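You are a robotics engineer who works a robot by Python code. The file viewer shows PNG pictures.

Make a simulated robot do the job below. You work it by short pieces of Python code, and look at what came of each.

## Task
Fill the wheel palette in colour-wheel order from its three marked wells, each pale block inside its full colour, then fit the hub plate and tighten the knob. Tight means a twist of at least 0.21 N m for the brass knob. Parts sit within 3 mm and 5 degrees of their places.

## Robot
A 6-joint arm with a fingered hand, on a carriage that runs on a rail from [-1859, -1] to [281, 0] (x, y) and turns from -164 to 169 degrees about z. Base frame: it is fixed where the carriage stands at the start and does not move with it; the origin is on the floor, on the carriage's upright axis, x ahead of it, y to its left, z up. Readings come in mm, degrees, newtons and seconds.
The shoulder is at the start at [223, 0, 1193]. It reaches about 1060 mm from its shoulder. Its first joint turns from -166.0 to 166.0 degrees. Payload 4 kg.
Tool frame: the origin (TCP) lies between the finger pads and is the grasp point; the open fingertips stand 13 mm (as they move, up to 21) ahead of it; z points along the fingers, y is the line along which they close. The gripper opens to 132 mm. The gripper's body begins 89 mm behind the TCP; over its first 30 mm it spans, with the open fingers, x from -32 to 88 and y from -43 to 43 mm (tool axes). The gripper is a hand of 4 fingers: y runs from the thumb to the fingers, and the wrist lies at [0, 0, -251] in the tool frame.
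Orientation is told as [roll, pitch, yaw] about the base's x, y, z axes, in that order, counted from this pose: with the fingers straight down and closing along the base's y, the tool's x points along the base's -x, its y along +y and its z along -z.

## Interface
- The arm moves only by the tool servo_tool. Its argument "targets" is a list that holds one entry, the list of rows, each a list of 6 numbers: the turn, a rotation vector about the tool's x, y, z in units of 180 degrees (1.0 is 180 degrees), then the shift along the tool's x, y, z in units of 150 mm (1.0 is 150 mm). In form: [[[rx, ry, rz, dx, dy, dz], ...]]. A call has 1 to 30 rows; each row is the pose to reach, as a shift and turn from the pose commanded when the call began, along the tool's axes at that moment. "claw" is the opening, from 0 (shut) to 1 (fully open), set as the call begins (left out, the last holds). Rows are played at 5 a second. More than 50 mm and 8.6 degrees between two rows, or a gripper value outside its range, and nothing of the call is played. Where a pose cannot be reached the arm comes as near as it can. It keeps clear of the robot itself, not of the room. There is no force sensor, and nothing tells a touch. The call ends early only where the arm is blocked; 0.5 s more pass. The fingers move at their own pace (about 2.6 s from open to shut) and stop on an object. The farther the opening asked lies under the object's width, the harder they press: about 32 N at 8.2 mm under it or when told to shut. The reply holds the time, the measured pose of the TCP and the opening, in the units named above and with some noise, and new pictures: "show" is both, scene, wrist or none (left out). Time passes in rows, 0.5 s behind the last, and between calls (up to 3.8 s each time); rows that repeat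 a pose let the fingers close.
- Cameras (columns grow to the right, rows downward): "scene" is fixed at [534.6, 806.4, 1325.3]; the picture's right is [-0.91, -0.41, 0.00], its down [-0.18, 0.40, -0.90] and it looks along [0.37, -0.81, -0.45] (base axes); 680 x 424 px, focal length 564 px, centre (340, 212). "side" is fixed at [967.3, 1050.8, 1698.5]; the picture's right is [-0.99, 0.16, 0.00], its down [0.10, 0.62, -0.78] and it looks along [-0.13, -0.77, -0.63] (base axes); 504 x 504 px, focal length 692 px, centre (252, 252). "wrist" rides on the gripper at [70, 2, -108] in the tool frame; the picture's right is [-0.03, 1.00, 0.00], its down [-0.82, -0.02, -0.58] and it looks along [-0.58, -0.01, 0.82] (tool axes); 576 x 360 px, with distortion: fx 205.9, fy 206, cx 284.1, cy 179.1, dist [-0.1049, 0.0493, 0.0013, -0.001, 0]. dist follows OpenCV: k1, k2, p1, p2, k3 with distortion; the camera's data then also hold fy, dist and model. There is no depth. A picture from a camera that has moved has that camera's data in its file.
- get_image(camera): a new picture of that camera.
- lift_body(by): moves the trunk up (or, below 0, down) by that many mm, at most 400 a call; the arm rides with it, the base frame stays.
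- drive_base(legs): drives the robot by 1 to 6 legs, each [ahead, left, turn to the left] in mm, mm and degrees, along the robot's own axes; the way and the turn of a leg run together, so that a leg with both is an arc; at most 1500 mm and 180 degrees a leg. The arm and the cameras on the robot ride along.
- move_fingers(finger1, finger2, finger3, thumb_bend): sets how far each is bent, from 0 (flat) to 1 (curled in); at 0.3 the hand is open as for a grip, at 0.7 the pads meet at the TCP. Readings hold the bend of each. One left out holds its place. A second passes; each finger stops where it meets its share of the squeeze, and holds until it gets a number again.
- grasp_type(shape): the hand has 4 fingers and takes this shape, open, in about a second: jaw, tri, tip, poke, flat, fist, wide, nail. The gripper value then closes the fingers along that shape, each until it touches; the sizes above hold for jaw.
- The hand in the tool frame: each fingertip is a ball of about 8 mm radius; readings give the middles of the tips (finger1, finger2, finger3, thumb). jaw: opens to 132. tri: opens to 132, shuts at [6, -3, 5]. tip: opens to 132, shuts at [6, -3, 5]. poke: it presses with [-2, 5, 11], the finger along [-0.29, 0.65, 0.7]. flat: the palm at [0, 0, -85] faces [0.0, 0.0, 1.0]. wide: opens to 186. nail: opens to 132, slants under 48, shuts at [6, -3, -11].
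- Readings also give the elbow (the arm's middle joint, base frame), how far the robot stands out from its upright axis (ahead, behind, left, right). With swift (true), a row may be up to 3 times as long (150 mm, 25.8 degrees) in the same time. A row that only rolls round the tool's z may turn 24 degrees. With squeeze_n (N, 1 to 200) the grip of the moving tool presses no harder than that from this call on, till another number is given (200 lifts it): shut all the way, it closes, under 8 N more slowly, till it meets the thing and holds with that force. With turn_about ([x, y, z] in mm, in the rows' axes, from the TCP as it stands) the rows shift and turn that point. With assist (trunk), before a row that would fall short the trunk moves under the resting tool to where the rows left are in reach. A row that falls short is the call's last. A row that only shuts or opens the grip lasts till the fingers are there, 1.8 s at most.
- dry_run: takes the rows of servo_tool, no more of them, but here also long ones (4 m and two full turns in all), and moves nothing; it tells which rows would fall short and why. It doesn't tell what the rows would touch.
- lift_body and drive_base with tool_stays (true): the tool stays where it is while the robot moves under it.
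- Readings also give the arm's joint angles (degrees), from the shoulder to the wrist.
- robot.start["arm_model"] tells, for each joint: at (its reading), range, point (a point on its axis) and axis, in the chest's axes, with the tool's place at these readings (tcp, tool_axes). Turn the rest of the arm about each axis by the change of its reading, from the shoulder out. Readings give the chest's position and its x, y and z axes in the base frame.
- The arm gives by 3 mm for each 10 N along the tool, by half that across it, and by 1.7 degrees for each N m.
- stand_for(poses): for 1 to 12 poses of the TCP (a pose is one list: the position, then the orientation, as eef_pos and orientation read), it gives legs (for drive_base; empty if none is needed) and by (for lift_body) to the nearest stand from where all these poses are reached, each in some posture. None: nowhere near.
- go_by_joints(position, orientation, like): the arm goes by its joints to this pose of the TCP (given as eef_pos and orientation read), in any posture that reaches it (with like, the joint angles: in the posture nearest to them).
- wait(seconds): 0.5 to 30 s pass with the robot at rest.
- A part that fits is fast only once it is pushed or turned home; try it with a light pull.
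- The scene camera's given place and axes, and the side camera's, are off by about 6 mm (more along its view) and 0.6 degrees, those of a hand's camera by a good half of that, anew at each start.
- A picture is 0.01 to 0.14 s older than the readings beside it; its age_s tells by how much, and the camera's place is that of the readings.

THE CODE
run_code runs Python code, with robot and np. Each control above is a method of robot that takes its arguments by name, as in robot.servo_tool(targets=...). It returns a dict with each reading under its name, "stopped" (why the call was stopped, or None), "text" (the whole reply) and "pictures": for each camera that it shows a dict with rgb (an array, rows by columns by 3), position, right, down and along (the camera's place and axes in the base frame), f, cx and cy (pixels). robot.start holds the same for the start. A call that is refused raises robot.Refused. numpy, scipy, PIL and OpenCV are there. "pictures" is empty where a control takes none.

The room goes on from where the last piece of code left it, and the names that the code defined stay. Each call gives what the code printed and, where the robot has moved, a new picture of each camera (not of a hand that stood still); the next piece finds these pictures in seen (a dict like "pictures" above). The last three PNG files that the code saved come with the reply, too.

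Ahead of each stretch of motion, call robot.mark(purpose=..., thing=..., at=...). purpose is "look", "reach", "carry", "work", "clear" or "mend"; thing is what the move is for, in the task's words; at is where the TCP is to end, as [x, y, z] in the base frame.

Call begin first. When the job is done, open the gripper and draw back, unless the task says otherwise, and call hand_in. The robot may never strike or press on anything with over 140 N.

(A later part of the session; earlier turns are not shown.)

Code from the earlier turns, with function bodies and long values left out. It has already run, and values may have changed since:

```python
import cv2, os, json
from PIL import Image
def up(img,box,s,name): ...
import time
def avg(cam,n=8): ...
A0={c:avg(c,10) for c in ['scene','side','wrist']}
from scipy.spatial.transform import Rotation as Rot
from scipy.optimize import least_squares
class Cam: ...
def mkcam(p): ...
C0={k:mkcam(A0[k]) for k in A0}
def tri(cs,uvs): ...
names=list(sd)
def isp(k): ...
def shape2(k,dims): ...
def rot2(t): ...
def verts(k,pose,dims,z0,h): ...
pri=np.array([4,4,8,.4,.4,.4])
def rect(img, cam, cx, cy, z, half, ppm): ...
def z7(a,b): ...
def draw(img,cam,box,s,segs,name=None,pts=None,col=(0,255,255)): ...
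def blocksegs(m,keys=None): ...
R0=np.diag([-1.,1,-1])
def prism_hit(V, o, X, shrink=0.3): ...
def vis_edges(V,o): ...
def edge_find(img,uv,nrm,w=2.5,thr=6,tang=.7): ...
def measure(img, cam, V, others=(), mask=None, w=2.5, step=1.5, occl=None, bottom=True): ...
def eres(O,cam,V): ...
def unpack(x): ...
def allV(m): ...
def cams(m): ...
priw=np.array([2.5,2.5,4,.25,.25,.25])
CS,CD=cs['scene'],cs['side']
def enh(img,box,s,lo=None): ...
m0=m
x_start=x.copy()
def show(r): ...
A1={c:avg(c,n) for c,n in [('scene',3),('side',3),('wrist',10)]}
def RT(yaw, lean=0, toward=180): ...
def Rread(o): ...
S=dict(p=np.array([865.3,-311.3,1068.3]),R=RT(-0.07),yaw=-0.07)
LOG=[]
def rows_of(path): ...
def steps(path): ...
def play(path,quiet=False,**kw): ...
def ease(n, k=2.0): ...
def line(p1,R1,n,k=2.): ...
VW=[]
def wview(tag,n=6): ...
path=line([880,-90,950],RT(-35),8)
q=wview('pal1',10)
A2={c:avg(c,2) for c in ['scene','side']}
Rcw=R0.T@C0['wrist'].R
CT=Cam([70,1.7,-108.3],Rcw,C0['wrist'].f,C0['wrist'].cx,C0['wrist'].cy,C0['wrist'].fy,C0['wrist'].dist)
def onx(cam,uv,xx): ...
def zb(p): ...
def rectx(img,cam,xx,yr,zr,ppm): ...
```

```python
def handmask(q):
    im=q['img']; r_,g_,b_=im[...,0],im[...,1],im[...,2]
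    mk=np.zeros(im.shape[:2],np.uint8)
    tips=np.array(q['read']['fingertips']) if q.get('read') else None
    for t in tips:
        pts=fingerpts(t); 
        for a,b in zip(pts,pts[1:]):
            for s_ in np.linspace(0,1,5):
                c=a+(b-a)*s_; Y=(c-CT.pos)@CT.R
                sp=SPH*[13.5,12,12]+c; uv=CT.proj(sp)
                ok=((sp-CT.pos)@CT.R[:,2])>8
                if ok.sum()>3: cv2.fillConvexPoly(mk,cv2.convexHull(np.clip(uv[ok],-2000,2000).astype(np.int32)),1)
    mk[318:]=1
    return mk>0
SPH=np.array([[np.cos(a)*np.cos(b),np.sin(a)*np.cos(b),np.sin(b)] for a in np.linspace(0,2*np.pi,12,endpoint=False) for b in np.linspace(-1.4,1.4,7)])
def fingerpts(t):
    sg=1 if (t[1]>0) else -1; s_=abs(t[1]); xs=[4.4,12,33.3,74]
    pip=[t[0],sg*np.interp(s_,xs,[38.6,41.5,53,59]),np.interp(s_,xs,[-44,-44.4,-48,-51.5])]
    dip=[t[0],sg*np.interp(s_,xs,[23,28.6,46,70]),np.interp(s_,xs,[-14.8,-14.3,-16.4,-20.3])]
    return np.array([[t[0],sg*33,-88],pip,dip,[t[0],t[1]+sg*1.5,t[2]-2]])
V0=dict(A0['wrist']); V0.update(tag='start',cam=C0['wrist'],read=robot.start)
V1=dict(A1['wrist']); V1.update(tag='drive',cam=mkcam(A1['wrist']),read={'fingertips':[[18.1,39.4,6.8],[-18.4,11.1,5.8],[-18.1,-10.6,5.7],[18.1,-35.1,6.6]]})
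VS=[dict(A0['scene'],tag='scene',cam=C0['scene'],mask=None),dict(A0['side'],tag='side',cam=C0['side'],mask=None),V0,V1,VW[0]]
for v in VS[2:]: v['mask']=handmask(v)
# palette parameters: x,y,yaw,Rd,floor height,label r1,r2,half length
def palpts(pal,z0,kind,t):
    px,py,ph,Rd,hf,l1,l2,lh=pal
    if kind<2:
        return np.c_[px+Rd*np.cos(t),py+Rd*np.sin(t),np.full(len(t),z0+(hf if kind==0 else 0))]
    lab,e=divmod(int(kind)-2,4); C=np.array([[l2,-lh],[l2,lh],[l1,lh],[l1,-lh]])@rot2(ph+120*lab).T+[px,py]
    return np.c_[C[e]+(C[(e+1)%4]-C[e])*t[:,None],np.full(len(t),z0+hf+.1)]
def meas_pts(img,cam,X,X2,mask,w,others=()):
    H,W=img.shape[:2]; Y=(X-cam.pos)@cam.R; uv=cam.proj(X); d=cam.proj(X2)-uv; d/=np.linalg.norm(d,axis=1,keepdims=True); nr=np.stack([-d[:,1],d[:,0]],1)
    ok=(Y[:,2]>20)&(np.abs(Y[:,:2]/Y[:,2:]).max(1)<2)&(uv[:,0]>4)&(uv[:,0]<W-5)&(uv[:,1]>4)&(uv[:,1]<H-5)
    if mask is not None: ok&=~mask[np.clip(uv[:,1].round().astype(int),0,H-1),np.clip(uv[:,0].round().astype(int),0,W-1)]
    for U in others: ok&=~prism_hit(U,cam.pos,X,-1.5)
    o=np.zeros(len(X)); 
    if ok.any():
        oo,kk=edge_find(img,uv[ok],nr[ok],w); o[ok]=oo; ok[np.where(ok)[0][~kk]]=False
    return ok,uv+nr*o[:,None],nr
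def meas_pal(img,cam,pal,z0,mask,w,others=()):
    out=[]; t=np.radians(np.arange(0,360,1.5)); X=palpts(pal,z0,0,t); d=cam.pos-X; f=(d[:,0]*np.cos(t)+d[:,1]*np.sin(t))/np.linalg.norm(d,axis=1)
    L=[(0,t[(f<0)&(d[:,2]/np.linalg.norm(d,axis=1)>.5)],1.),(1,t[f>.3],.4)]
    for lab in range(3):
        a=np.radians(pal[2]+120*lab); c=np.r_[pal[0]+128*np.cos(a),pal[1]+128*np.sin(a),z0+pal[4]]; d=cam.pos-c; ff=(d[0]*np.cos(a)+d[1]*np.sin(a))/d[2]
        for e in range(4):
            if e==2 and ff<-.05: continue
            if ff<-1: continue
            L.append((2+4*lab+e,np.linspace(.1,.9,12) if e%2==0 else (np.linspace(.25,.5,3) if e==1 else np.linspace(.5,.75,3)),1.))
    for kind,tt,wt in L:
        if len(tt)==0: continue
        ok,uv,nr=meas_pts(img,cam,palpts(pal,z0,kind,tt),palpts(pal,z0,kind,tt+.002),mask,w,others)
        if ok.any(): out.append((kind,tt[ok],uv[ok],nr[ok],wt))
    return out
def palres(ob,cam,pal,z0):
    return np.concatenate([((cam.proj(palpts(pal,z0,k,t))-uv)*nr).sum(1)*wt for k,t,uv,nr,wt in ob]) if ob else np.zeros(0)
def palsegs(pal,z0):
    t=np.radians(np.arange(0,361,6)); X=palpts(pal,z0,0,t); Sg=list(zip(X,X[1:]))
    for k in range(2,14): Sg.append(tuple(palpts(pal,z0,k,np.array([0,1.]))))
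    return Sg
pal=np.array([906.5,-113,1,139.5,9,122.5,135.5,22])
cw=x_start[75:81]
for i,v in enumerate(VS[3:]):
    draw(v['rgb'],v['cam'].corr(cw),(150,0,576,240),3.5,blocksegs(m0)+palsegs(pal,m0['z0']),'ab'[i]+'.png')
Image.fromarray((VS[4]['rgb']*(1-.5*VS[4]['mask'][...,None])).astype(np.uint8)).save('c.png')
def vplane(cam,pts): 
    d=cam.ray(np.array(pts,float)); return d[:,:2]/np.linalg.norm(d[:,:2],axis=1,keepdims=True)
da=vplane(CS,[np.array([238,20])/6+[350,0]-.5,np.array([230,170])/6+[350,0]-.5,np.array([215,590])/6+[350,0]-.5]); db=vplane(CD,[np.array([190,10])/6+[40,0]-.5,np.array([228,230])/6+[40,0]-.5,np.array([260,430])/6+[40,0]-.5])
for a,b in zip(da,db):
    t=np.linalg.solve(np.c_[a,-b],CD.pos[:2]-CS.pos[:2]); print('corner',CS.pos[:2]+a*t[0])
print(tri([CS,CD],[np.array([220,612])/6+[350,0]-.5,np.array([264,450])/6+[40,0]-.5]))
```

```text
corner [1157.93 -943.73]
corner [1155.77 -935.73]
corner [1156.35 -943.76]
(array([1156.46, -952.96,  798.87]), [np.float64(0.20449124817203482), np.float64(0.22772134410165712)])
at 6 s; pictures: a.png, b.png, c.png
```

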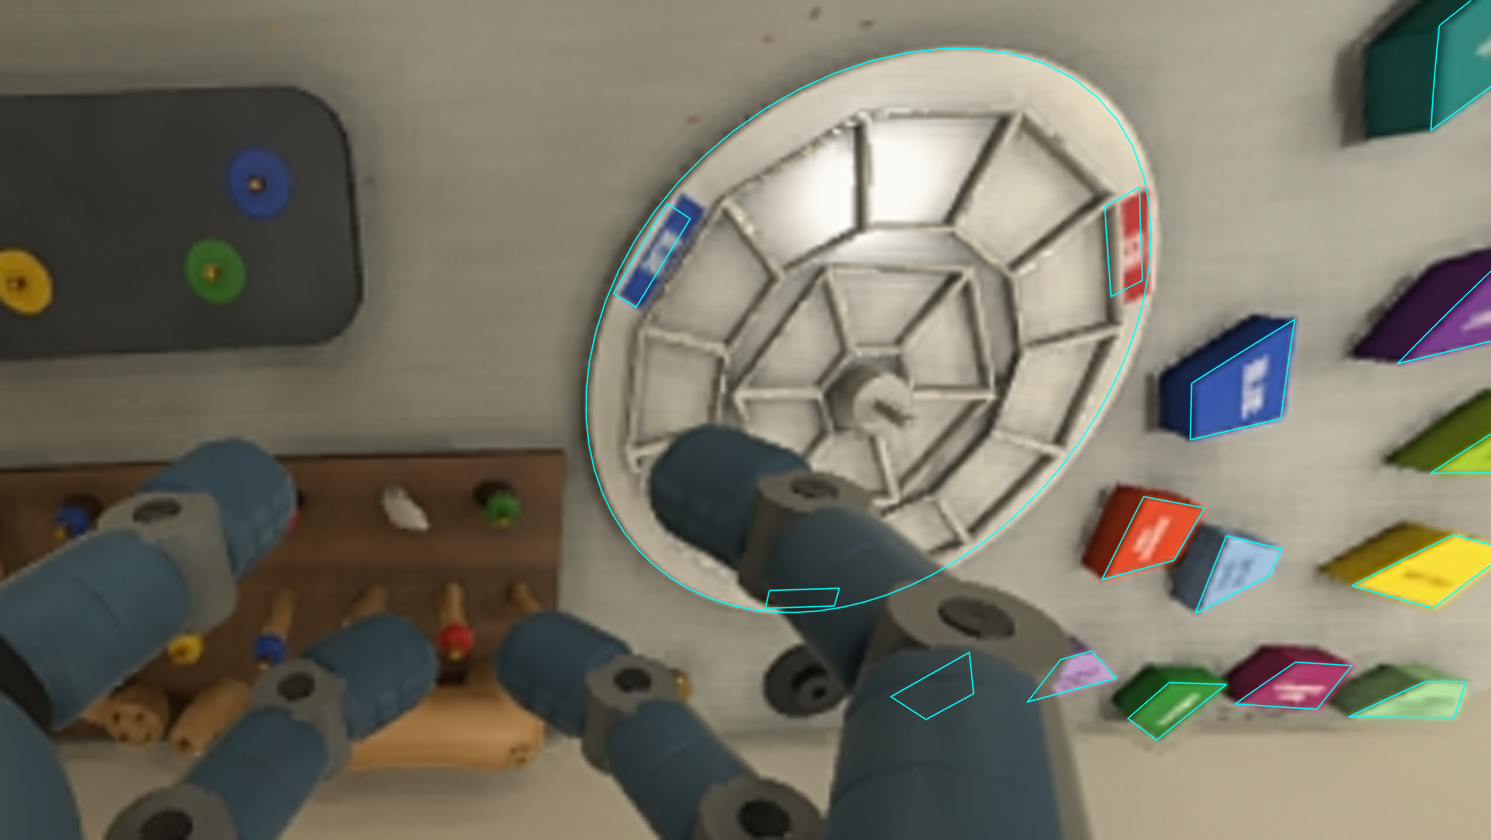

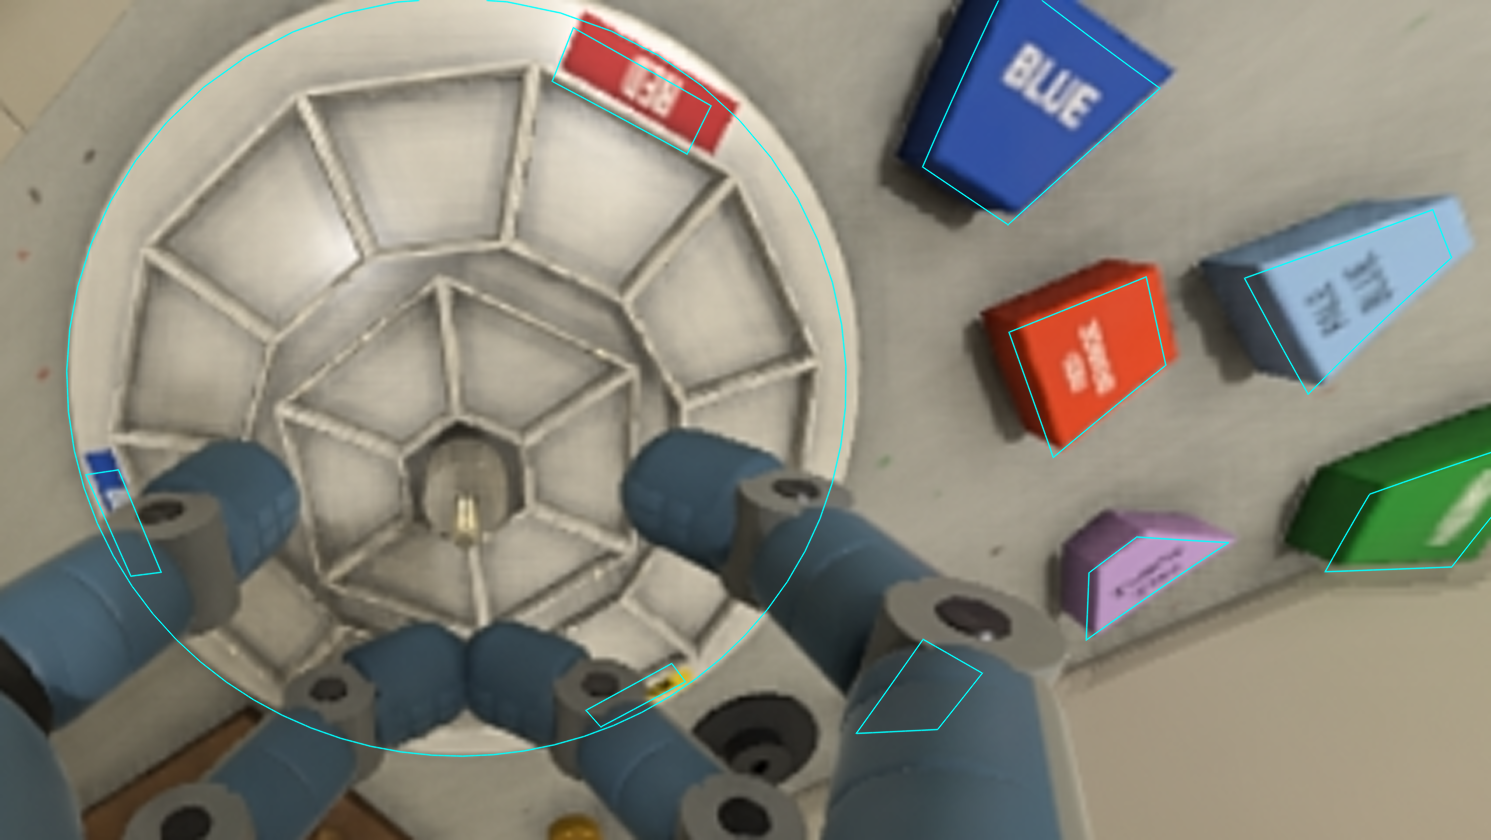

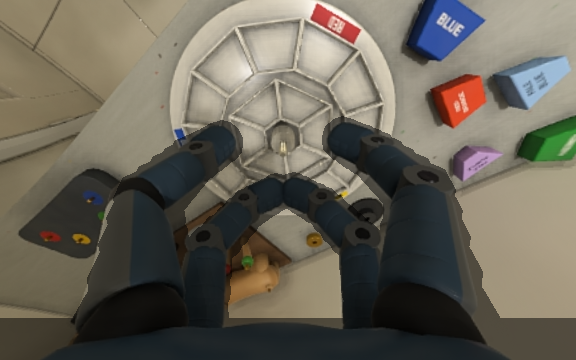

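```python
def Z(p,o,s): return np.array(p,float)/s+o-.5
RP_={4:[(3,135,Z((895,118),(165,0),6.5)),(3,105,Z((1270,333),(165,0),6.5)),(3,75,Z((1420,673),(165,0),6.5)),(3,165,Z((457,180),(165,0),6.5)),(3,195,Z((170,463),(165,0),6.5)),(3,225,Z((113,805),(165,0),6.5))]}
RP_[4]+=[(i,a,Z(p,(165,0),6.5)) for i,a,p in [(2,135,(840,455)),(2,105,(1060,558)),(2,75,(1172,755)),(2,165,(585,478)),(2,195,(407,637)),(1,150,(720,517)),(1,90,(1082,687)),(1,210,(422,755)),(1,270,(505,1078)),(1,30,(1078,1020)),(0,150,(750,775)),(0,90,(875,822)),(0,210,(650,845)),(0,30,(885,948))]]
RP_[3]=[(i,a,Z(p,(305,0),6)) for i,a,p in [(3,195,(548,195)),(3,165,(820,193)),(3,135,(985,335)),(3,105,(990,562)),(3,75,(893,778)),(3,45,(730,925)),(3,225,(307,345)),(3,255,(168,567)),(3,285,(150,775)),(2,195,(553,395)),(2,165,(703,393)),(2,135,(800,465)),(2,105,(820,603)),(2,75,(772,742)),(2,225,(407,472)),(2,255,(315,605)),(1,210,(485,460)),(1,150,(732,465)),(1,90,(772,678)),(1,270,(333,675)),(1,30,(605,858)),(0,210,(530,602)),(0,150,(612,600)),(0,270,(480,678))]]
RP_[1]=[(3,-15+30*i,Z(p,(70,180),7)) for i,p in enumerate([(463,318),(466,447),(590,562),(793,606),(1017,585),(1190,502),(1270,373),(1232,250),(1115,152),(928,110),(728,125),(558,205)])]+[(2,-15+30*i,Z(p,(70,180),7)) for i,p in enumerate([(607,323),(615,410),(692,477),(815,506),(957,490),(1072,440),(1122,365),(1108,287),(1032,218),(912,192),(770,205),(660,257)])]+[(1,-30+60*i,Z(p,(70,180),7)) for i,p in enumerate([(665,288),(675,428),(878,470),(1068,392),(1043,258),(845,207)])]
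def ridge(M,i,a):
    i=np.asarray(i); rr=M['rr'][i]/np.cos(np.radians(np.where(i<2,30,15))); t=np.radians(np.asarray(a)+M['pal'][2])
    return np.stack([M['pal'][0]+rr*np.cos(t),M['pal'][1]+rr*np.sin(t),np.full(np.shape(rr),M['z0']+M['rr'][4])],-1)
def unp(x):
    return dict(z0=x[0],h=x[1],hp=x[1],dims=x[2:8],pal=x[8:16],rr=x[16:21],cw=x[21:27],pose={k:x[27+3*i:30+3*i] for i,k in enumerate(names)},cv=x[81:].reshape(-1,6))
def vcam(M,i): return VS[i]['cam'].corr(M['cv'][i]+(M['cw'] if i>1 else 0))
X=np.r_[m0['z0'],20.3,m0['dims'],pal,21.6,59.6,76.6,119,16,cw,np.concatenate([m0['pose'][k] for k in names]),m0['cs'],m0['cd'],np.zeros(18)]
privw=np.array([.8,.8,.8,.12,.12,.12])
from scipy.sparse import lil_matrix
def bundle(X,w=1.8,use=None,wr=1.):
    M=unp(X); Vs=allV(M); OB=[]
    for i,v in enumerate(VS):
        c=vcam(M,i); ob=[]; pb=[]
        if use is None or i in use:
            for k in v.get('on',names):
                O=measure(v['img'],c,Vs[k],[Vs[q] for q in v.get('on',names) if q!=k],v['mask'],w=w,step=2)
                if O is not None: ob.append((k,O))
            pb=meas_pal(v['img'],c,M['pal'],M['z0'],v['mask'],w+.7,list(Vs.values()))
        OB.append((ob,pb))
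    def res(x):
        M=unp(x); Vs=allV(M); r=[M['cw']/priw,M['cv'][0]/pri,M['cv'][1]/pri,(M['cv'][2:]/privw).ravel(),(M['pal'][5:]-pal[5:])/10]; e=[]
        for i,(ob,pb) in enumerate(OB):
            c=vcam(M,i); e+=[eres(O,c,Vs[k]) for k,O in ob]+[palres(pb,c,M['pal'],M['z0'])]
            if i in RP_: r.append((c.proj(ridge(M,[a[0] for a in RP_[i]],[a[1] for a in RP_[i]]))-np.array([a[2] for a in RP_[i]])).ravel()/.6*wr)
        e=np.concatenate(e); res.e=e
        return np.concatenate(r+[np.sign(e)*np.sqrt(np.log1p((e/.4)**2))*.4/.7])
    s=least_squares(res,X,max_nfev=25); res(s.x); M=unp(s.x)
    print('n',len(res.e),'med',np.median(np.abs(res.e)).round(3),'z0',M['z0'].round(2),M['h'].round(2),M['dims'],'pal',M['pal'],'rr',M['rr'],'cw',M['cw'])
    return s.x
X=bundle(X,use=[0,1,2]); X=bundle(X,w=3); X=bundle(X); X=bundle(X); M=unp(X); print(M['cv'])
def ridgesegs(M):
    Sg=[]
    for i in range(4):
        st=60 if i<2 else 30; a=np.arange(st/2,360+st,st); P=ridge(M,[i]*len(a),a); Sg+=list(zip(P,P[1:]))
        if i%2: Sg+=list(zip(P,ridge(M,[i-1]*len(a),a)))
    return Sg
draw(VS[4]['rgb'],vcam(M,4),(150,0,576,240),3.5,blocksegs(M)+palsegs(M['pal'],M['z0'])+ridgesegs(M),'a.png');
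```

```text
n 2857 med 0.113 z0 803.92 20.18 [37.63 33.98 54.48 31.88 19.28 56.2 ] pal [ 908.93 -109.42    0.07  137.79    9.95  122.93  134.42   24.43] rr [ 21.02  58.41  75.5  118.4   15.55] cw [ 2.58  1.04  3.88  0.05  0.24 -0.05]
n 4231 med 0.129 z0 803.2 20.27 [37.63 34.09 54.5  31.86 19.12 56.26] pal [ 908.41 -109.13    0.04  139.01   10.68  121.82  134.67   24.66] rr [ 20.98  58.38  75.46 118.35  17.13] cw [ 2.19  1.18  3.38  0.07  0.27 -0.05]
n 4302 med 0.118 z0 803.12 20.33 [37.54 34.08 54.47 31.73 19.25 56.36] pal [ 908.15 -109.01    0.07  139.14   10.72  121.69  134.78   24.67] rr [ 20.99  58.41  75.49 118.42  17.25] cw [ 2.17  1.27  3.1   0.1   0.27 -0.08]
n 4305 med 0.119 z0 803.16 20.33 [37.54 34.08 54.46 31.74 19.26 56.37] pal [ 908.14 -109.02    0.07  139.15   10.72  121.72  134.78   24.68] rr [ 20.99  58.41  75.5  118.43  17.25] cw [ 2.16  1.28  3.05  0.1   0.28 -0.08]
[[ 1.39  0.97 -7.49 -0.5   0.09 -0.4 ]
 [-3.51 -0.8  -0.26 -0.28 -0.13 -0.44]
 [ 0.26 -0.15 -0.21 -0.    0.05  0.03]
 [ 0.21 -0.08  0.    0.    0.03 -0.02]
 [-0.24  0.36  0.34  0.02 -0.02 -0.03]]
at 6 s; pictures: a.png
```

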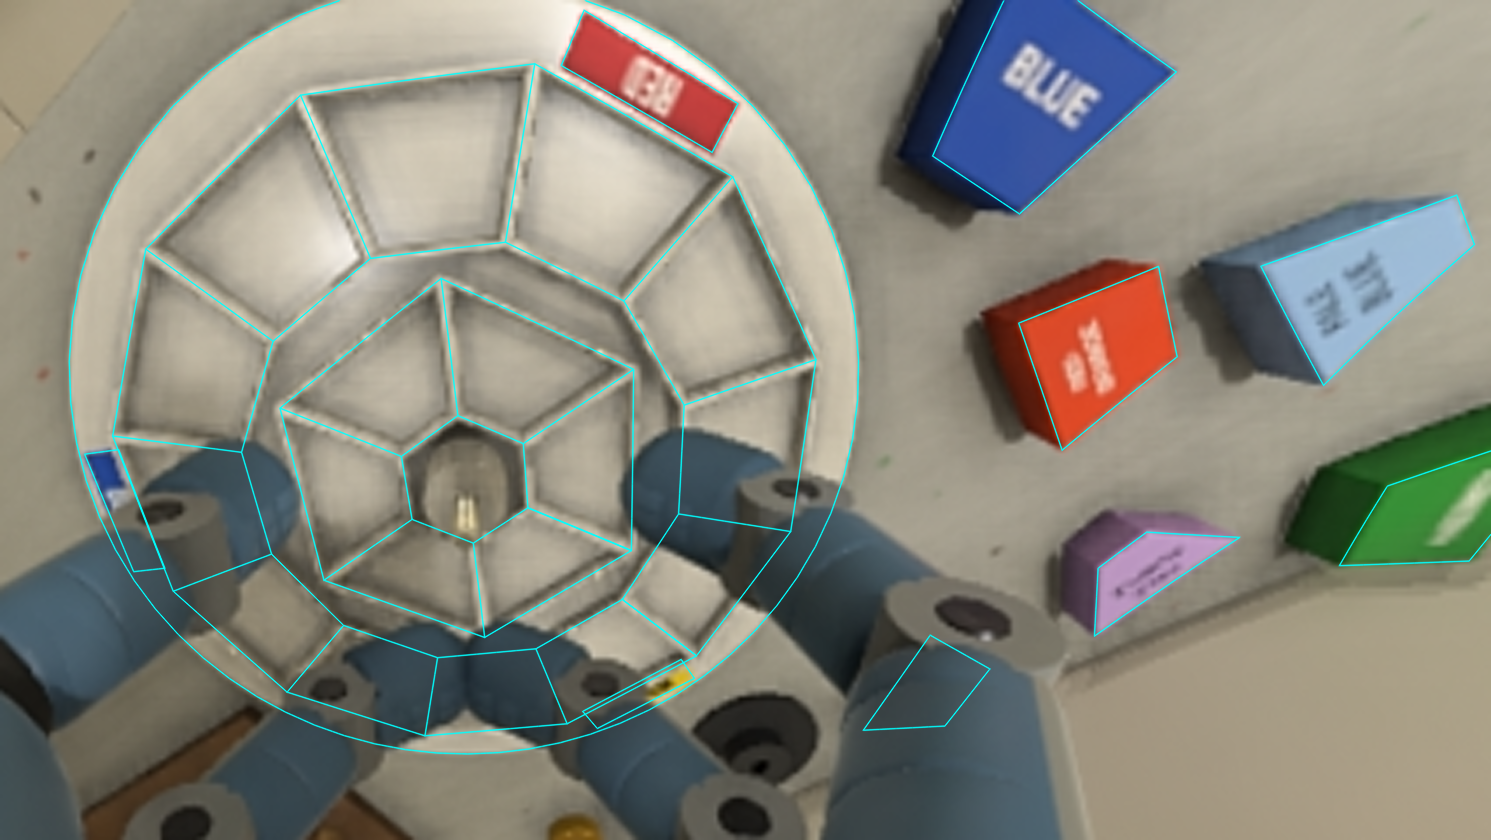

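```python
for k in names: print(k,M['pose'][k],end='; ')
print()
py=M['pose']['Y']
robot.mark(purpose='reach',thing='yellow block',at=[float(py[0]),float(py[1]),824])
path=line([py[0],py[1],868],RT(py[2]-90),12); print(steps(path).max(0)); print(robot.dry_run(targets=[rows_of(path)])['text'])
r=play(path,claw=0.40); S['yaw']=py[2]-90; print(r['shape'])
q=wview('Yhover',8); q['mask']=handmask(q); VS.append(q); X=np.r_[X,np.zeros(6)]; M=unp(X)
draw(q['rgb'],vcam(M,5),(0,0,576,360),2.7,blocksegs(M)+palsegs(M['pal'],M['z0']),'a.png');
```

```text
BP [1105.5     0.13 -138.63]; pP [1092.83   88.32   19.91]; RO [991.19  88.04 -86.42]; B [908.9   82.31 119.96]; BG [778.21  79.38  55.97]; P [875.04 165.36  13.29]; pO [800.36 166.73  -3.4 ]; pB [1014.37  151.36  -75.24]; G [1124.46  171.51   70.84]; YG [940.63 229.88  -3.6 ]; pY [874.03 233.34 -83.68]; pR [797.82 243.53  -9.33]; RP [1106.52  243.47   -5.55]; Y [1018.37  250.42  -18.59]; O [947.22 311.52   0.44]; R [883.87 321.53  -6.82]; YO [797.49 317.23  -2.5 ]; pG [1119.24  320.15   -0.28]; 
[36.2   7.08]
every row is in reach
fingertips at the last pose, as now bent (base frame): [[1056.0, 256.0, 863.0], [1017.0, 232.0, 865.0], [1008.0, 235.0, 865.0], [991.0, 278.0, 862.0]]
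t 9.0 rows 12 stop None cmd [1018.37  250.42  868.  ] err [-0.87 -0.82 -2.9 ] [-0.13 -0.06 -0.01] j [-23.0, 57.5, 0.0, 83.9, -0.2, 38.5, 41.7] tips [[18.7, 33.3, 5.8], [-18.0, 34.2, 4.8], [-17.7, -32.8, 5.5], [18.3, -33.9, 6.5]] [0.54, 0.54, 0.54, 0.54] 51.7
jaw
cam in cmd tool [  70.92    1.39 -106.8 ] [-0.17 -0.14 -0.02]
at 9 s; pictures: scene, wrist, side, a.png
```

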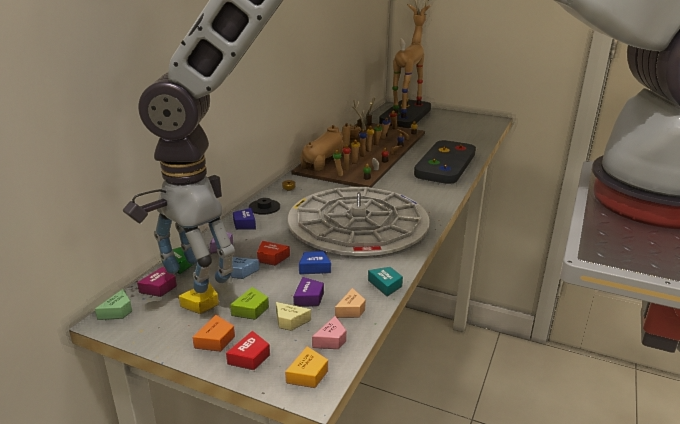

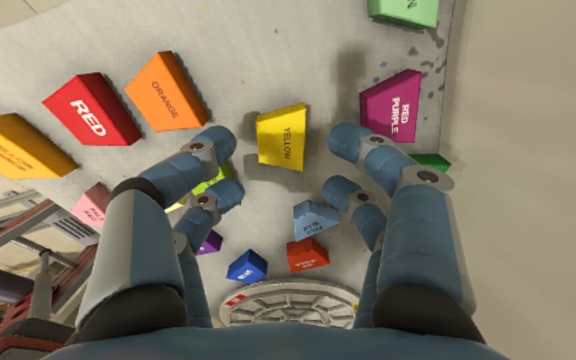

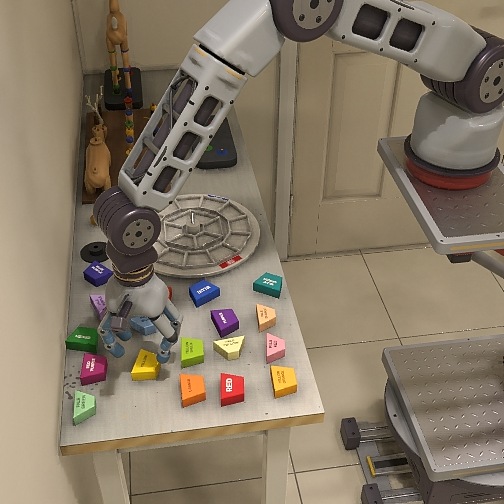

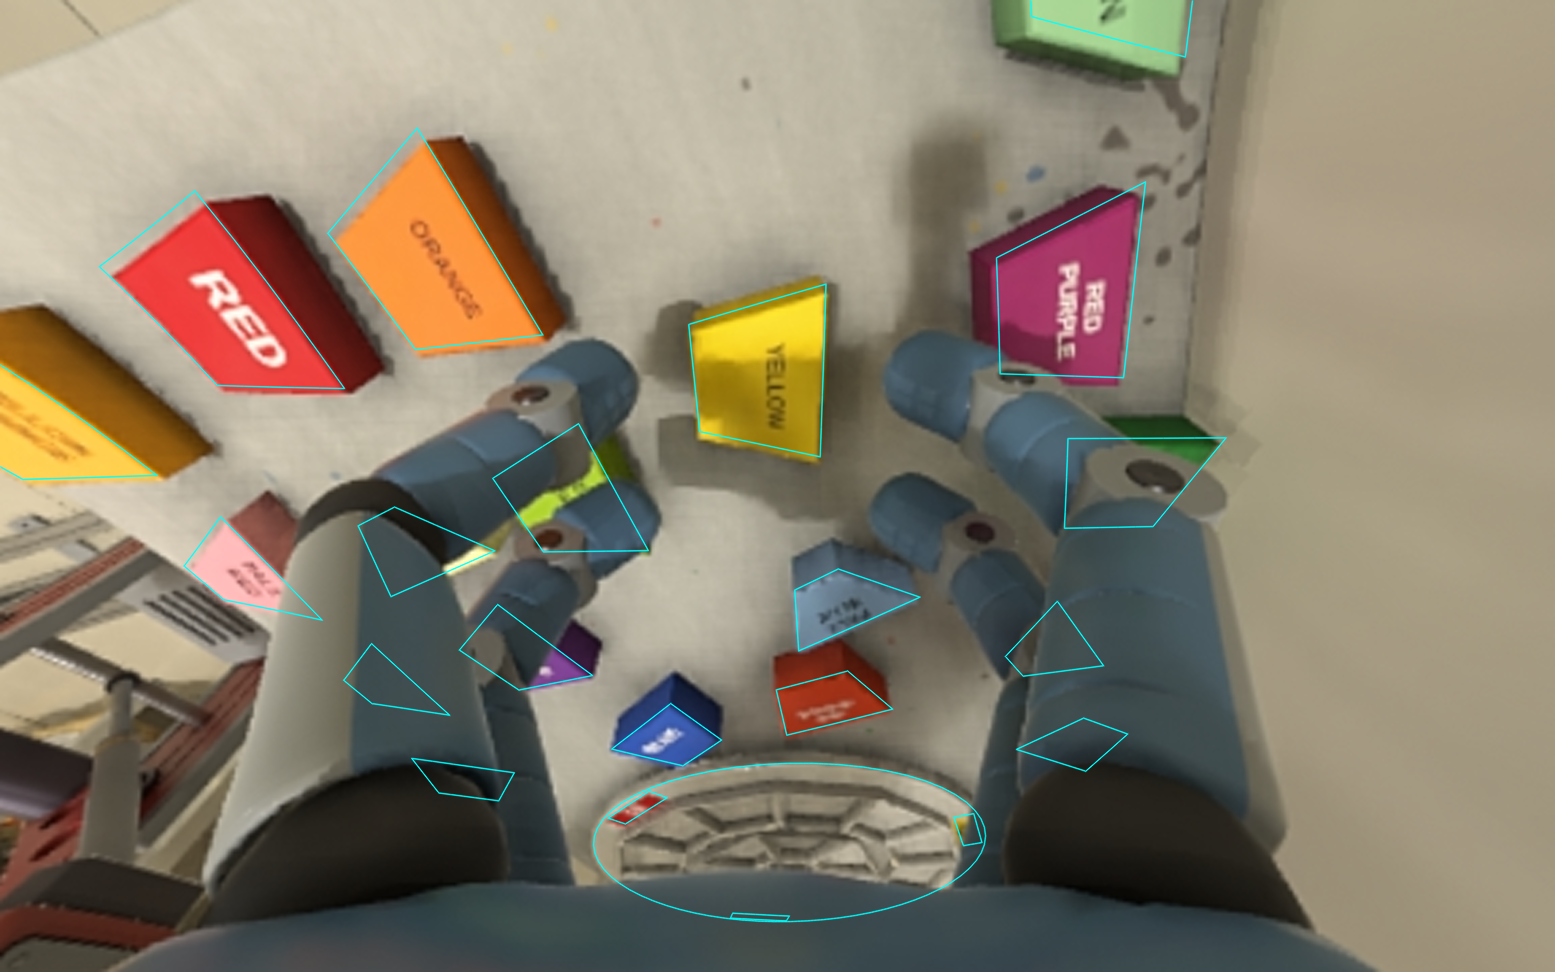

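```python
t=time.time()
X=bundle(X,w=5); X=bundle(X,w=2.5); X=bundle(X); M=unp(X); print(M['cv'],time.time()-t)
for k in names: print(k,M['pose'][k],end='; ')
print()
c=vcam(M,5)
print('wall',c.plane(np.array([(1219,60),(1203,230),(1187,400)])/2.7-.5,M['z0']))
for v in VW: 
    print(v['tag'],'cam in read tool',Rread(v['read']['orientation']).T@(v['cam'].pos-v['read']['eef_pos']))
A3={c_:avg(c_,2) for c_ in ['scene','side']}
CS,CD=vcam(M,0),vcam(M,1)
Tn=np.array([70.5,1.3,-108.6])
def toolpose(cam):   # nominal camera -> tool
    R=cam.R@Rcw.T; return cam.pos-R@Tn,R
p_,R_=toolpose(q['cam']); print(p_)
tp=[p_+R_@np.array(t) for t in q['read']['fingertips']]
a=draw(A3['scene']['rgb'],CS,(115,150,255,320),6,blocksegs(M,['Y']),pts=tp); b=draw(A3['side']['rgb'],CD,(70,220,210,390),6,blocksegs(M,['Y']),pts=tp)
Image.fromarray(np.hstack([a,b])).save('a.png')
CTc=Cam(Tn,Rcw,CT.f,CT.cx,CT.cy,CT.fy,CT.dist).corr(M['cw']); print(CTc.pos)
draw(q['rgb'],CTc,(160,110,420,260),6,[],'b.png',pts=np.array(q['read']['fingertips']));
```

```text
n 5511 med 0.155 z0 802.89 20.36 [37.66 34.14 54.48 31.75 19.22 56.13] pal [ 906.81 -109.55    0.08  139.2    10.75  122.6   134.91   24.71] rr [ 21.    58.44  75.53 118.49  17.28] cw [ 1.23  0.39  2.31  0.15  0.29 -0.1 ]
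n 5523 med 0.128 z0 802.86 20.34 [37.65 34.12 54.52 31.8  19.34 56.36] pal [ 906.7  -109.6     0.07  139.28   10.64  122.06  134.94   24.68] rr [ 21.    58.45  75.54 118.51  17.24] cw [ 1.13  0.45  2.23  0.18  0.29 -0.09]
n 5440 med 0.123 z0 802.88 20.34 [37.64 34.12 54.52 31.81 19.3  56.32] pal [ 906.67 -109.59    0.08  139.3    10.63  121.94  134.95   24.69] rr [ 21.    58.45  75.54 118.52  17.22] cw [ 1.11  0.45  2.21  0.18  0.29 -0.09]
[[ 2.11  0.3  -8.09 -0.55  0.13 -0.41]
 [-3.28 -0.79  0.14 -0.27 -0.09 -0.46]
 [ 0.32 -0.3  -0.1  -0.03  0.05  0.06]
 [ 0.35 -0.27  0.02 -0.04  0.01  0.  ]
 [-0.53  0.57  0.75 -0.01 -0.03 -0.02]
 [-0.02  0.05 -0.58  0.12  0.03 -0.06]] 152.0420846939087
BP [1104.04   -0.22 -138.69]; pP [1091.44   87.9    19.91]; RO [989.8   87.66 -86.23]; B [907.44  81.93 119.89]; BG [776.66  78.95  55.97]; P [873.63 164.95  13.15]; pO [798.99 166.27  -3.43]; pB [1013.03  151.05  -75.28]; G [1123.15  171.18   70.98]; YG [939.31 229.47  -3.7 ]; pY [872.72 232.91 -83.71]; pR [796.44 242.96  -9.68]; RP [1105.14  243.05   -5.75]; Y [1017.02  250.08  -19.01]; O [946.09 311.11   0.28]; R [882.62 321.08  -7.02]; YO [796.38 316.75  -2.41]; pG [1118.03  319.71    0.09]; 
wall [[1155.67  287.54  802.88]
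 [1156.6   245.59  802.88]
 [1156.21  186.26  802.88]]
pal1 cam in read tool [  70.51    2.34 -109.6 ]
Yhover cam in read tool [  71.79    2.13 -109.82]
[1018.83  250.44  866.37]
[  68.83    2.37 -107.06]
at 9 s; pictures: a.png, b.png
```

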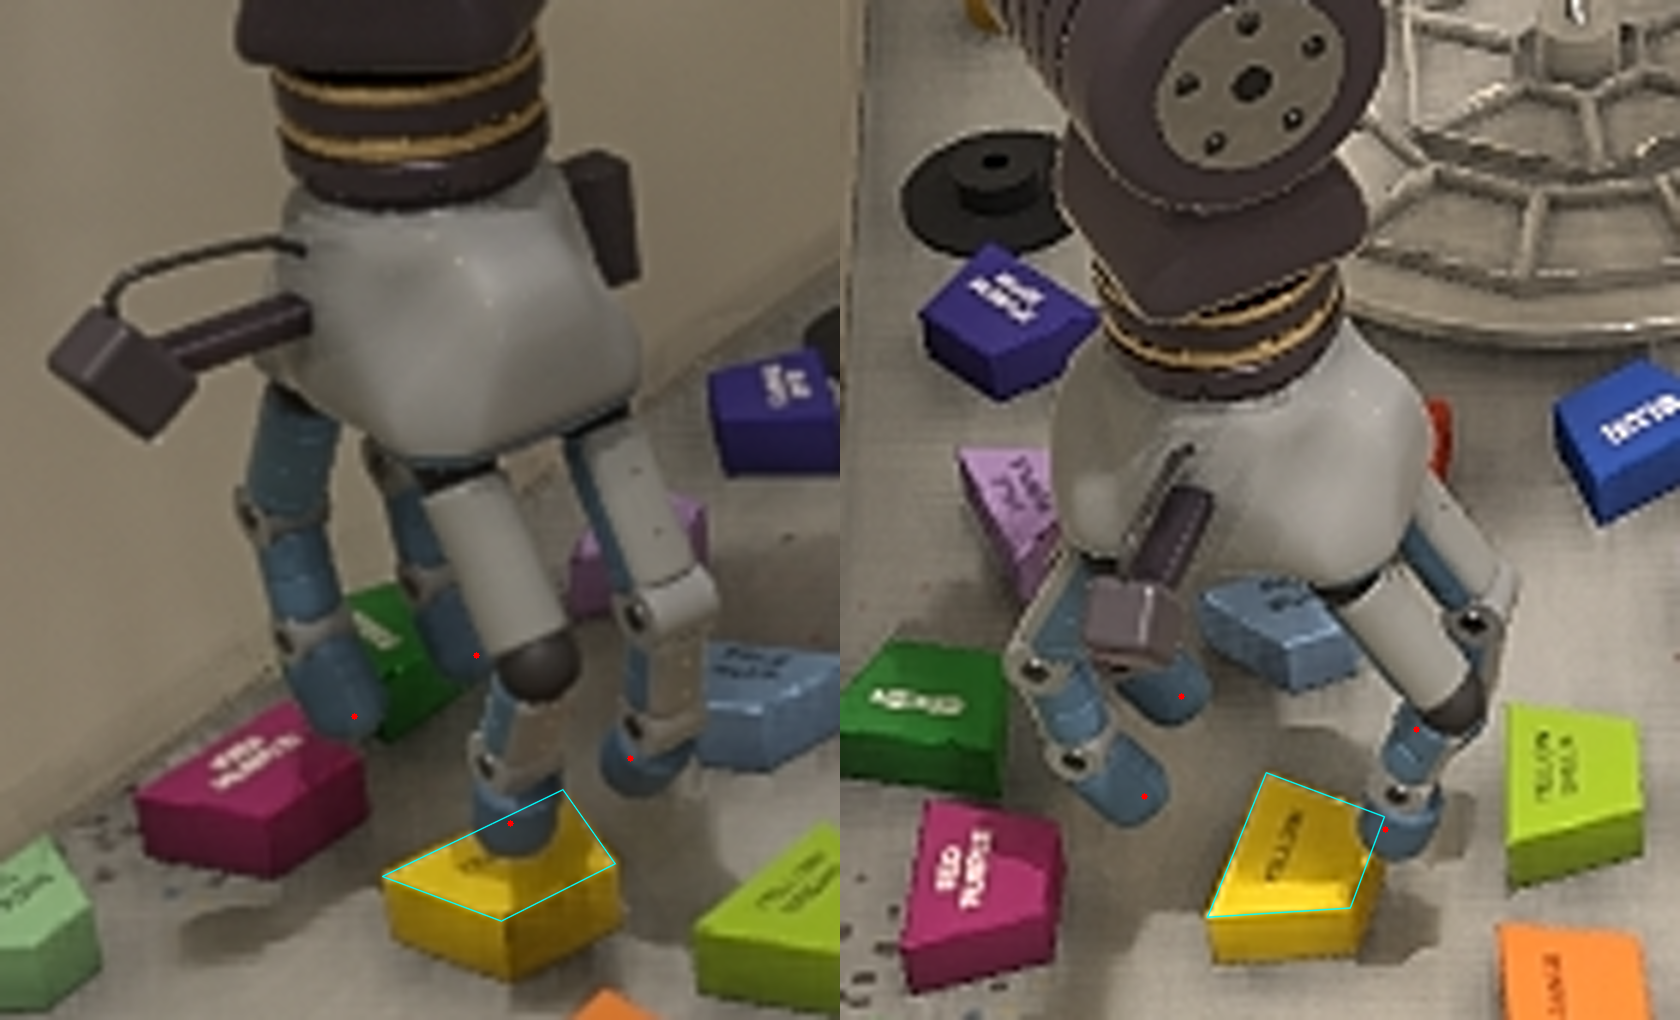

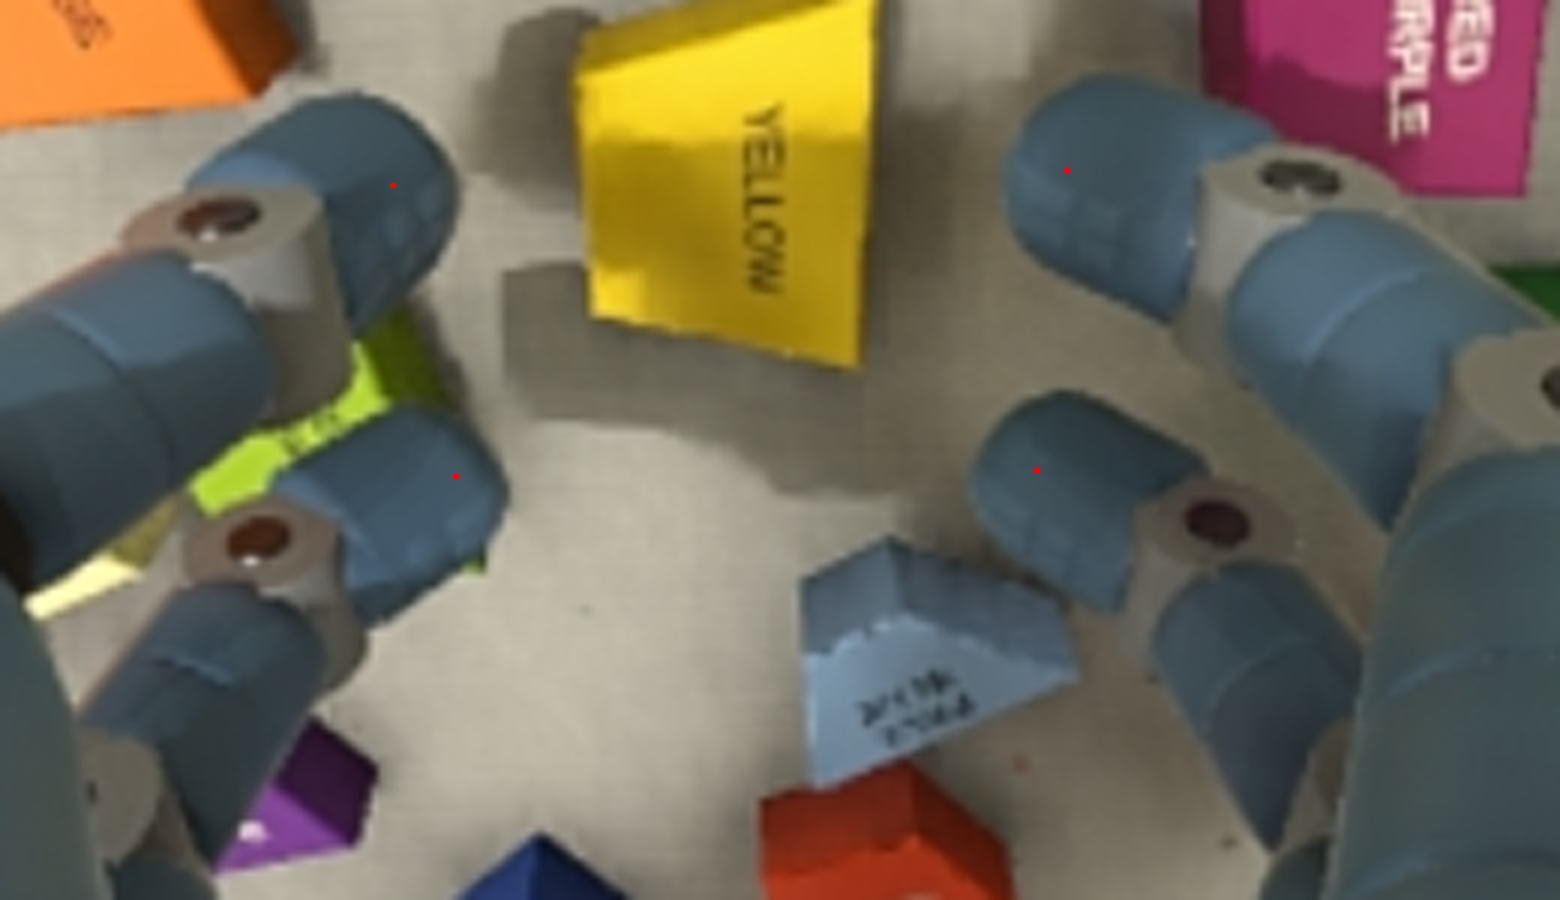

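```python
py=M['pose']['Y']
off=np.array([0.3,0.0,-1.5])   # true minus commanded
tgt=np.array([py[0],py[1],823.0])-off
r=play(line(tgt,RT(py[2]-90),4,1.5)); S['yaw']=py[2]-90
r=play([(S['p'],S['R'])],claw=0.2,squeeze_n=15)
q=wview('Ygrip',6); q['mask']=handmask(q)
print(toolpose(q['cam'])[0]-S['p'])
draw(q['rgb'],q['cam'].corr(M['cw']),(160,100,420,260),6,blocksegs(M),'a.png');
```

```text
t 10.2 rows 4 stop None cmd [1016.72  250.08  824.5 ] err [-0.62 -0.58 -1.2 ] [-0.07 -0.19  0.01] j [-23.0, 61.7, 0.0, 83.0, -0.2, 35.1, 42.1] tips [[18.7, 33.3, 5.8], [-18.0, 34.2, 4.8], [-17.7, -32.8, 5.5], [18.3, -33.9, 6.5]] [0.54, 0.54, 0.54, 0.54] 51.7
t 11.4 rows 1 stop None cmd [1016.72  250.08  824.5 ] err [-0.62 -0.68 -1.7 ] [-0.07 -0.19  0.01] j [-23.0, 61.8, 0.0, 83.0, -0.2, 35.1, 42.1] tips [[18.0, 25.0, 5.4], [-18.0, 25.0, 4.7], [-17.7, -24.4, 5.6], [18.5, -23.4, 5.0]] [0.6, 0.6, 0.61, 0.6] 32.5
cam in cmd tool [  68.32   -0.08 -107.5 ] [-0.15 -0.05 -0.07]
[-1.71 -1.82 -1.04]
at 11 s; pictures: scene, wrist, side, a.png
```

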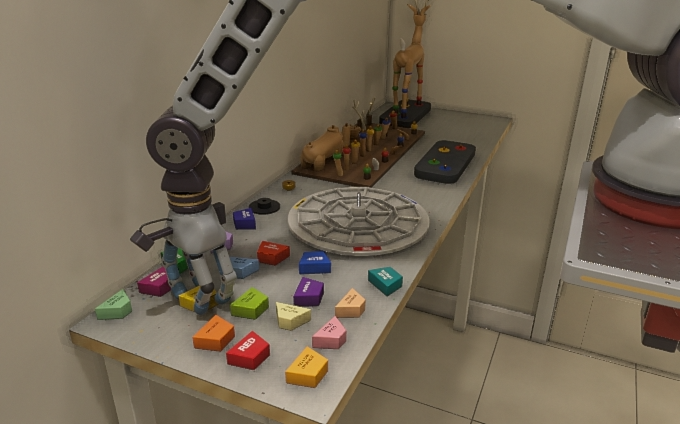

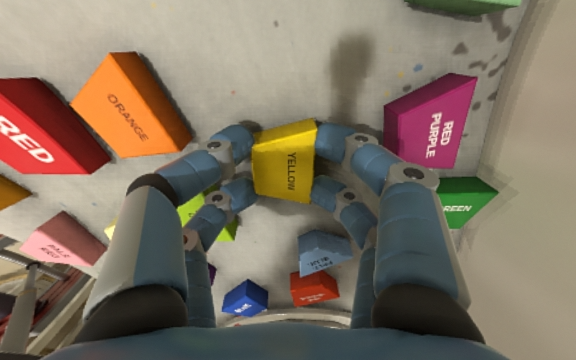

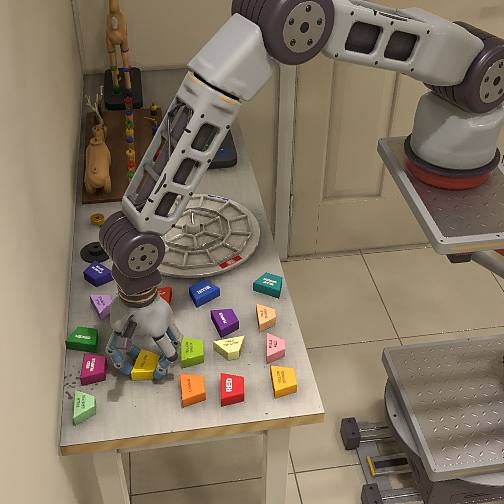

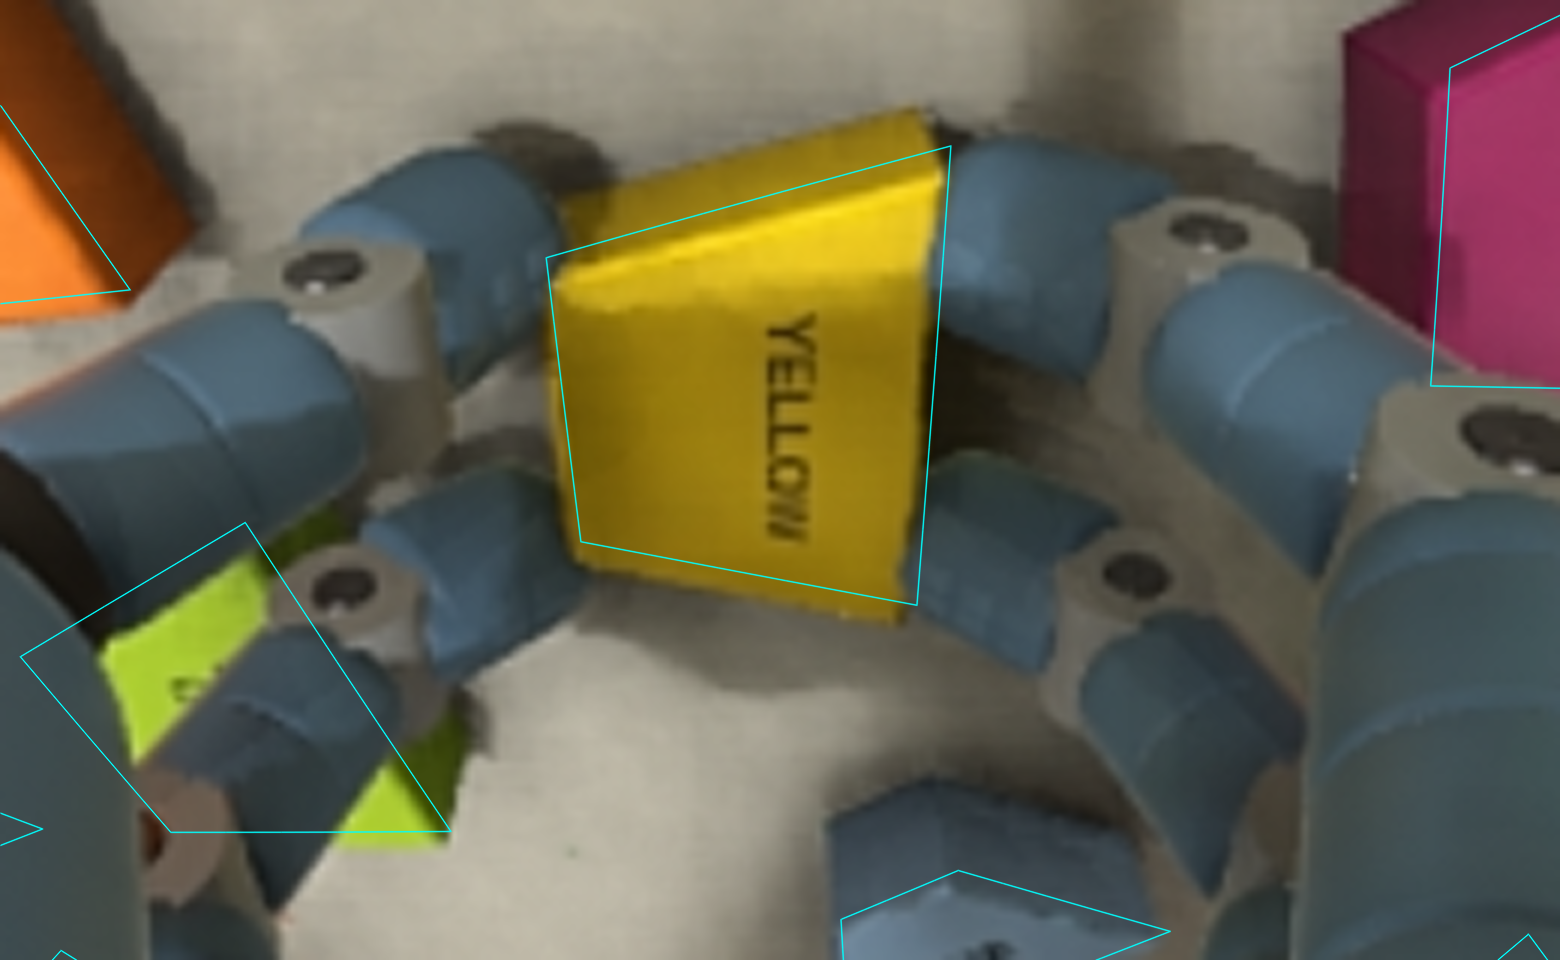

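```python
Z0=M['z0']; H=20.2; DIM=M['dims'].copy(); PAL=M['pal'].copy(); FLOOR=10.3
def local(k):  # block vertices, origin in the middle of the bottom face
    return verts(k,np.zeros(3),DIM,0,H)
def Rz(a): return Rot.from_euler('z',a,degrees=True).as_matrix()
W={k:(np.r_[M['pose'][k][:2],Z0],Rz(M['pose'][k][2])) for k in names}   # world poses
def VV(k,T): return local(k)@T[1].T+T[0]
HE=dict(t=CTc.pos.copy(),R=CTc.R.copy(),off=np.array([0,0,-1.5]),offR=np.zeros(3))
def camat(p,R):
    R=Rot.from_rotvec(np.radians(HE['offR'])).as_matrix()@R
    return Cam(p+HE['off']+R@HE['t'],R@HE['R'],CT.f,CT.cx,CT.cy,CT.fy,CT.dist)
def toolof(c):
    R=c.R@HE['R'].T; return c.pos-R@HE['t'],R
def rob(e,s=.4): return np.sign(e)*np.sqrt(np.log1p((e/s)**2))*s/.7
def locate(q,held=None,heldT=None,skip=(),ws=(5,3,2,1.8),verbose=True):
    c0=camat(*q['cmd']); x=np.zeros(6); on=[k for k in W if k!=held]; Vs={k:VV(k,W[k]) for k in on}
    for w in ws:
        c=c0.corr(x); oc=list(Vs.values())
        if heldT is not None:
            p,R=toolof(c); hv=[VV(held,(p+R@heldT[0],R@heldT[1]))]
        else: hv=[]
        ob=[(k,measure(q['img'],c,Vs[k],[Vs[j] for j in on if j!=k]+hv,q['mask'],w=w,step=2.5)) for k in on if k not in skip]; ob=[o for o in ob if o[1] is not None]
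        pb=meas_pal(q['img'],c,PAL,Z0,q['mask'],w+.5,oc+hv)
        def res(x):
            c=c0.corr(x); res.e=np.concatenate([eres(O,c,Vs[k]) for k,O in ob]+[palres(pb,c,PAL,Z0)])
            return np.r_[rob(res.e,.4 if w<4 else 1),x/[1,1,1,.15,.15,.15]]
        s=least_squares(res,x); x=s.x; res(x)
    c=c0.corr(x); q['loc']=c; p,R=toolof(c); q['tool']=(p,R); q['nobs']=len(res.e); q['J']=s.jac[:-6].T@s.jac[:-6]
    if verbose: print(q['tag'],'n',len(res.e),'med',np.median(np.abs(res.e)).round(2),'tool-cmd',p-q['cmd'][0],np.degrees(Rot.from_matrix(R@q['cmd'][1].T).as_rotvec()))
    return c
def pert(T,x,c=None):
    c=np.array([0,0,H*.8]); D=Rot.from_rotvec(np.radians(x[3:])).as_matrix()
    return (T[0]+T[1]@(x[:3]+c-D@c),T[1]@D)
def fitblock(q,cam,k,T,sig=(3,3,3,4,4,4),mask=None,others=(),ws=(6,4,2.5,1.8),bottom=True):
    x=np.zeros(6); sig=np.array(sig,float)
    for w in ws:
        O=measure(q['img'],cam,VV(k,pert(T,x)),others,mask,w=w,step=1.5,bottom=bottom)
        if O is None: return T,None
        def res(x):
            res.e=eres(O,cam,VV(k,pert(T,x))); return np.r_[rob(res.e,.4 if w<4 else 1),x/sig]
        s=least_squares(res,x); x=s.x; res(x)
    sd_=np.sqrt(np.diag(np.linalg.inv(s.jac.T@s.jac)))
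    return pert(T,x),dict(x=x,n=len(O),med=np.median(np.abs(res.e)),sd=sd_)
def toolcam(): return Cam(HE['t'],HE['R'],CT.f,CT.cx,CT.cy,CT.fy,CT.dist)
def rel(A,B): return (A[1].T@(B[0]-A[0]),A[1].T@B[1])
def comp(A,B): return (A[0]+A[1]@B[0],A[1]@B[1])
def inv(A): return (-A[1].T@A[0],A[1].T)
def desc(T): return np.r_[T[0],Rot.from_matrix(T[1]).as_euler('xyz',degrees=True)]
def segsof(V,allv=False): return [(V[i],V[(i+1)%4]) for i in range(4)]+([(V[i],V[i+4]) for i in range(4)]+[(V[4+i],V[4+(i+1)%4]) for i in range(4)] if allv else [])
for v in VW: v['mask']=handmask(v)
locate(VW[0]); locate(VW[1]); c=locate(q,skip=['Y'])
G0=rel(q['tool'],W['Y']); G,inf=fitblock(q,toolcam(),'Y',G0); print(inf); print('in hand',desc(G),'world',desc(comp(q['tool'],G)),desc(W['Y']))
draw(q['rgb'],toolcam(),(200,100,380,220),8,segsof(VV('Y',G),True),'a.png',pts=np.array(q['read']['fingertips']));
```

```text
pal1 n 613 med 0.14 tool-cmd [-0.64  0.11 -1.38] [ 0.15 -0.1   0.17]
Yhover n 940 med 0.15 tool-cmd [ 0.68  0.48 -1.4 ] [-0.06 -0.15  0.09]
Ygrip n 927 med 0.19 tool-cmd [ 0.03 -0.17 -1.75] [ 0.01 -0.19  0.06]
{'x': array([-0.24, -0.52, -0.67, -0.59,  0.92, -1.19]), 'n': 205, 'med': np.float64(0.18136683764917264), 'sd': array([0.07, 0.18, 0.33, 0.37, 0.87, 0.33])}
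in hand [ -0.47  -0.37  20.54 179.32  -1.09  91.26] world [1016.32  249.59  802.21   -0.6     0.92  -20.21] [1017.02  250.08  802.88    0.      0.    -19.01]
at 11 s; pictures: a.png
```

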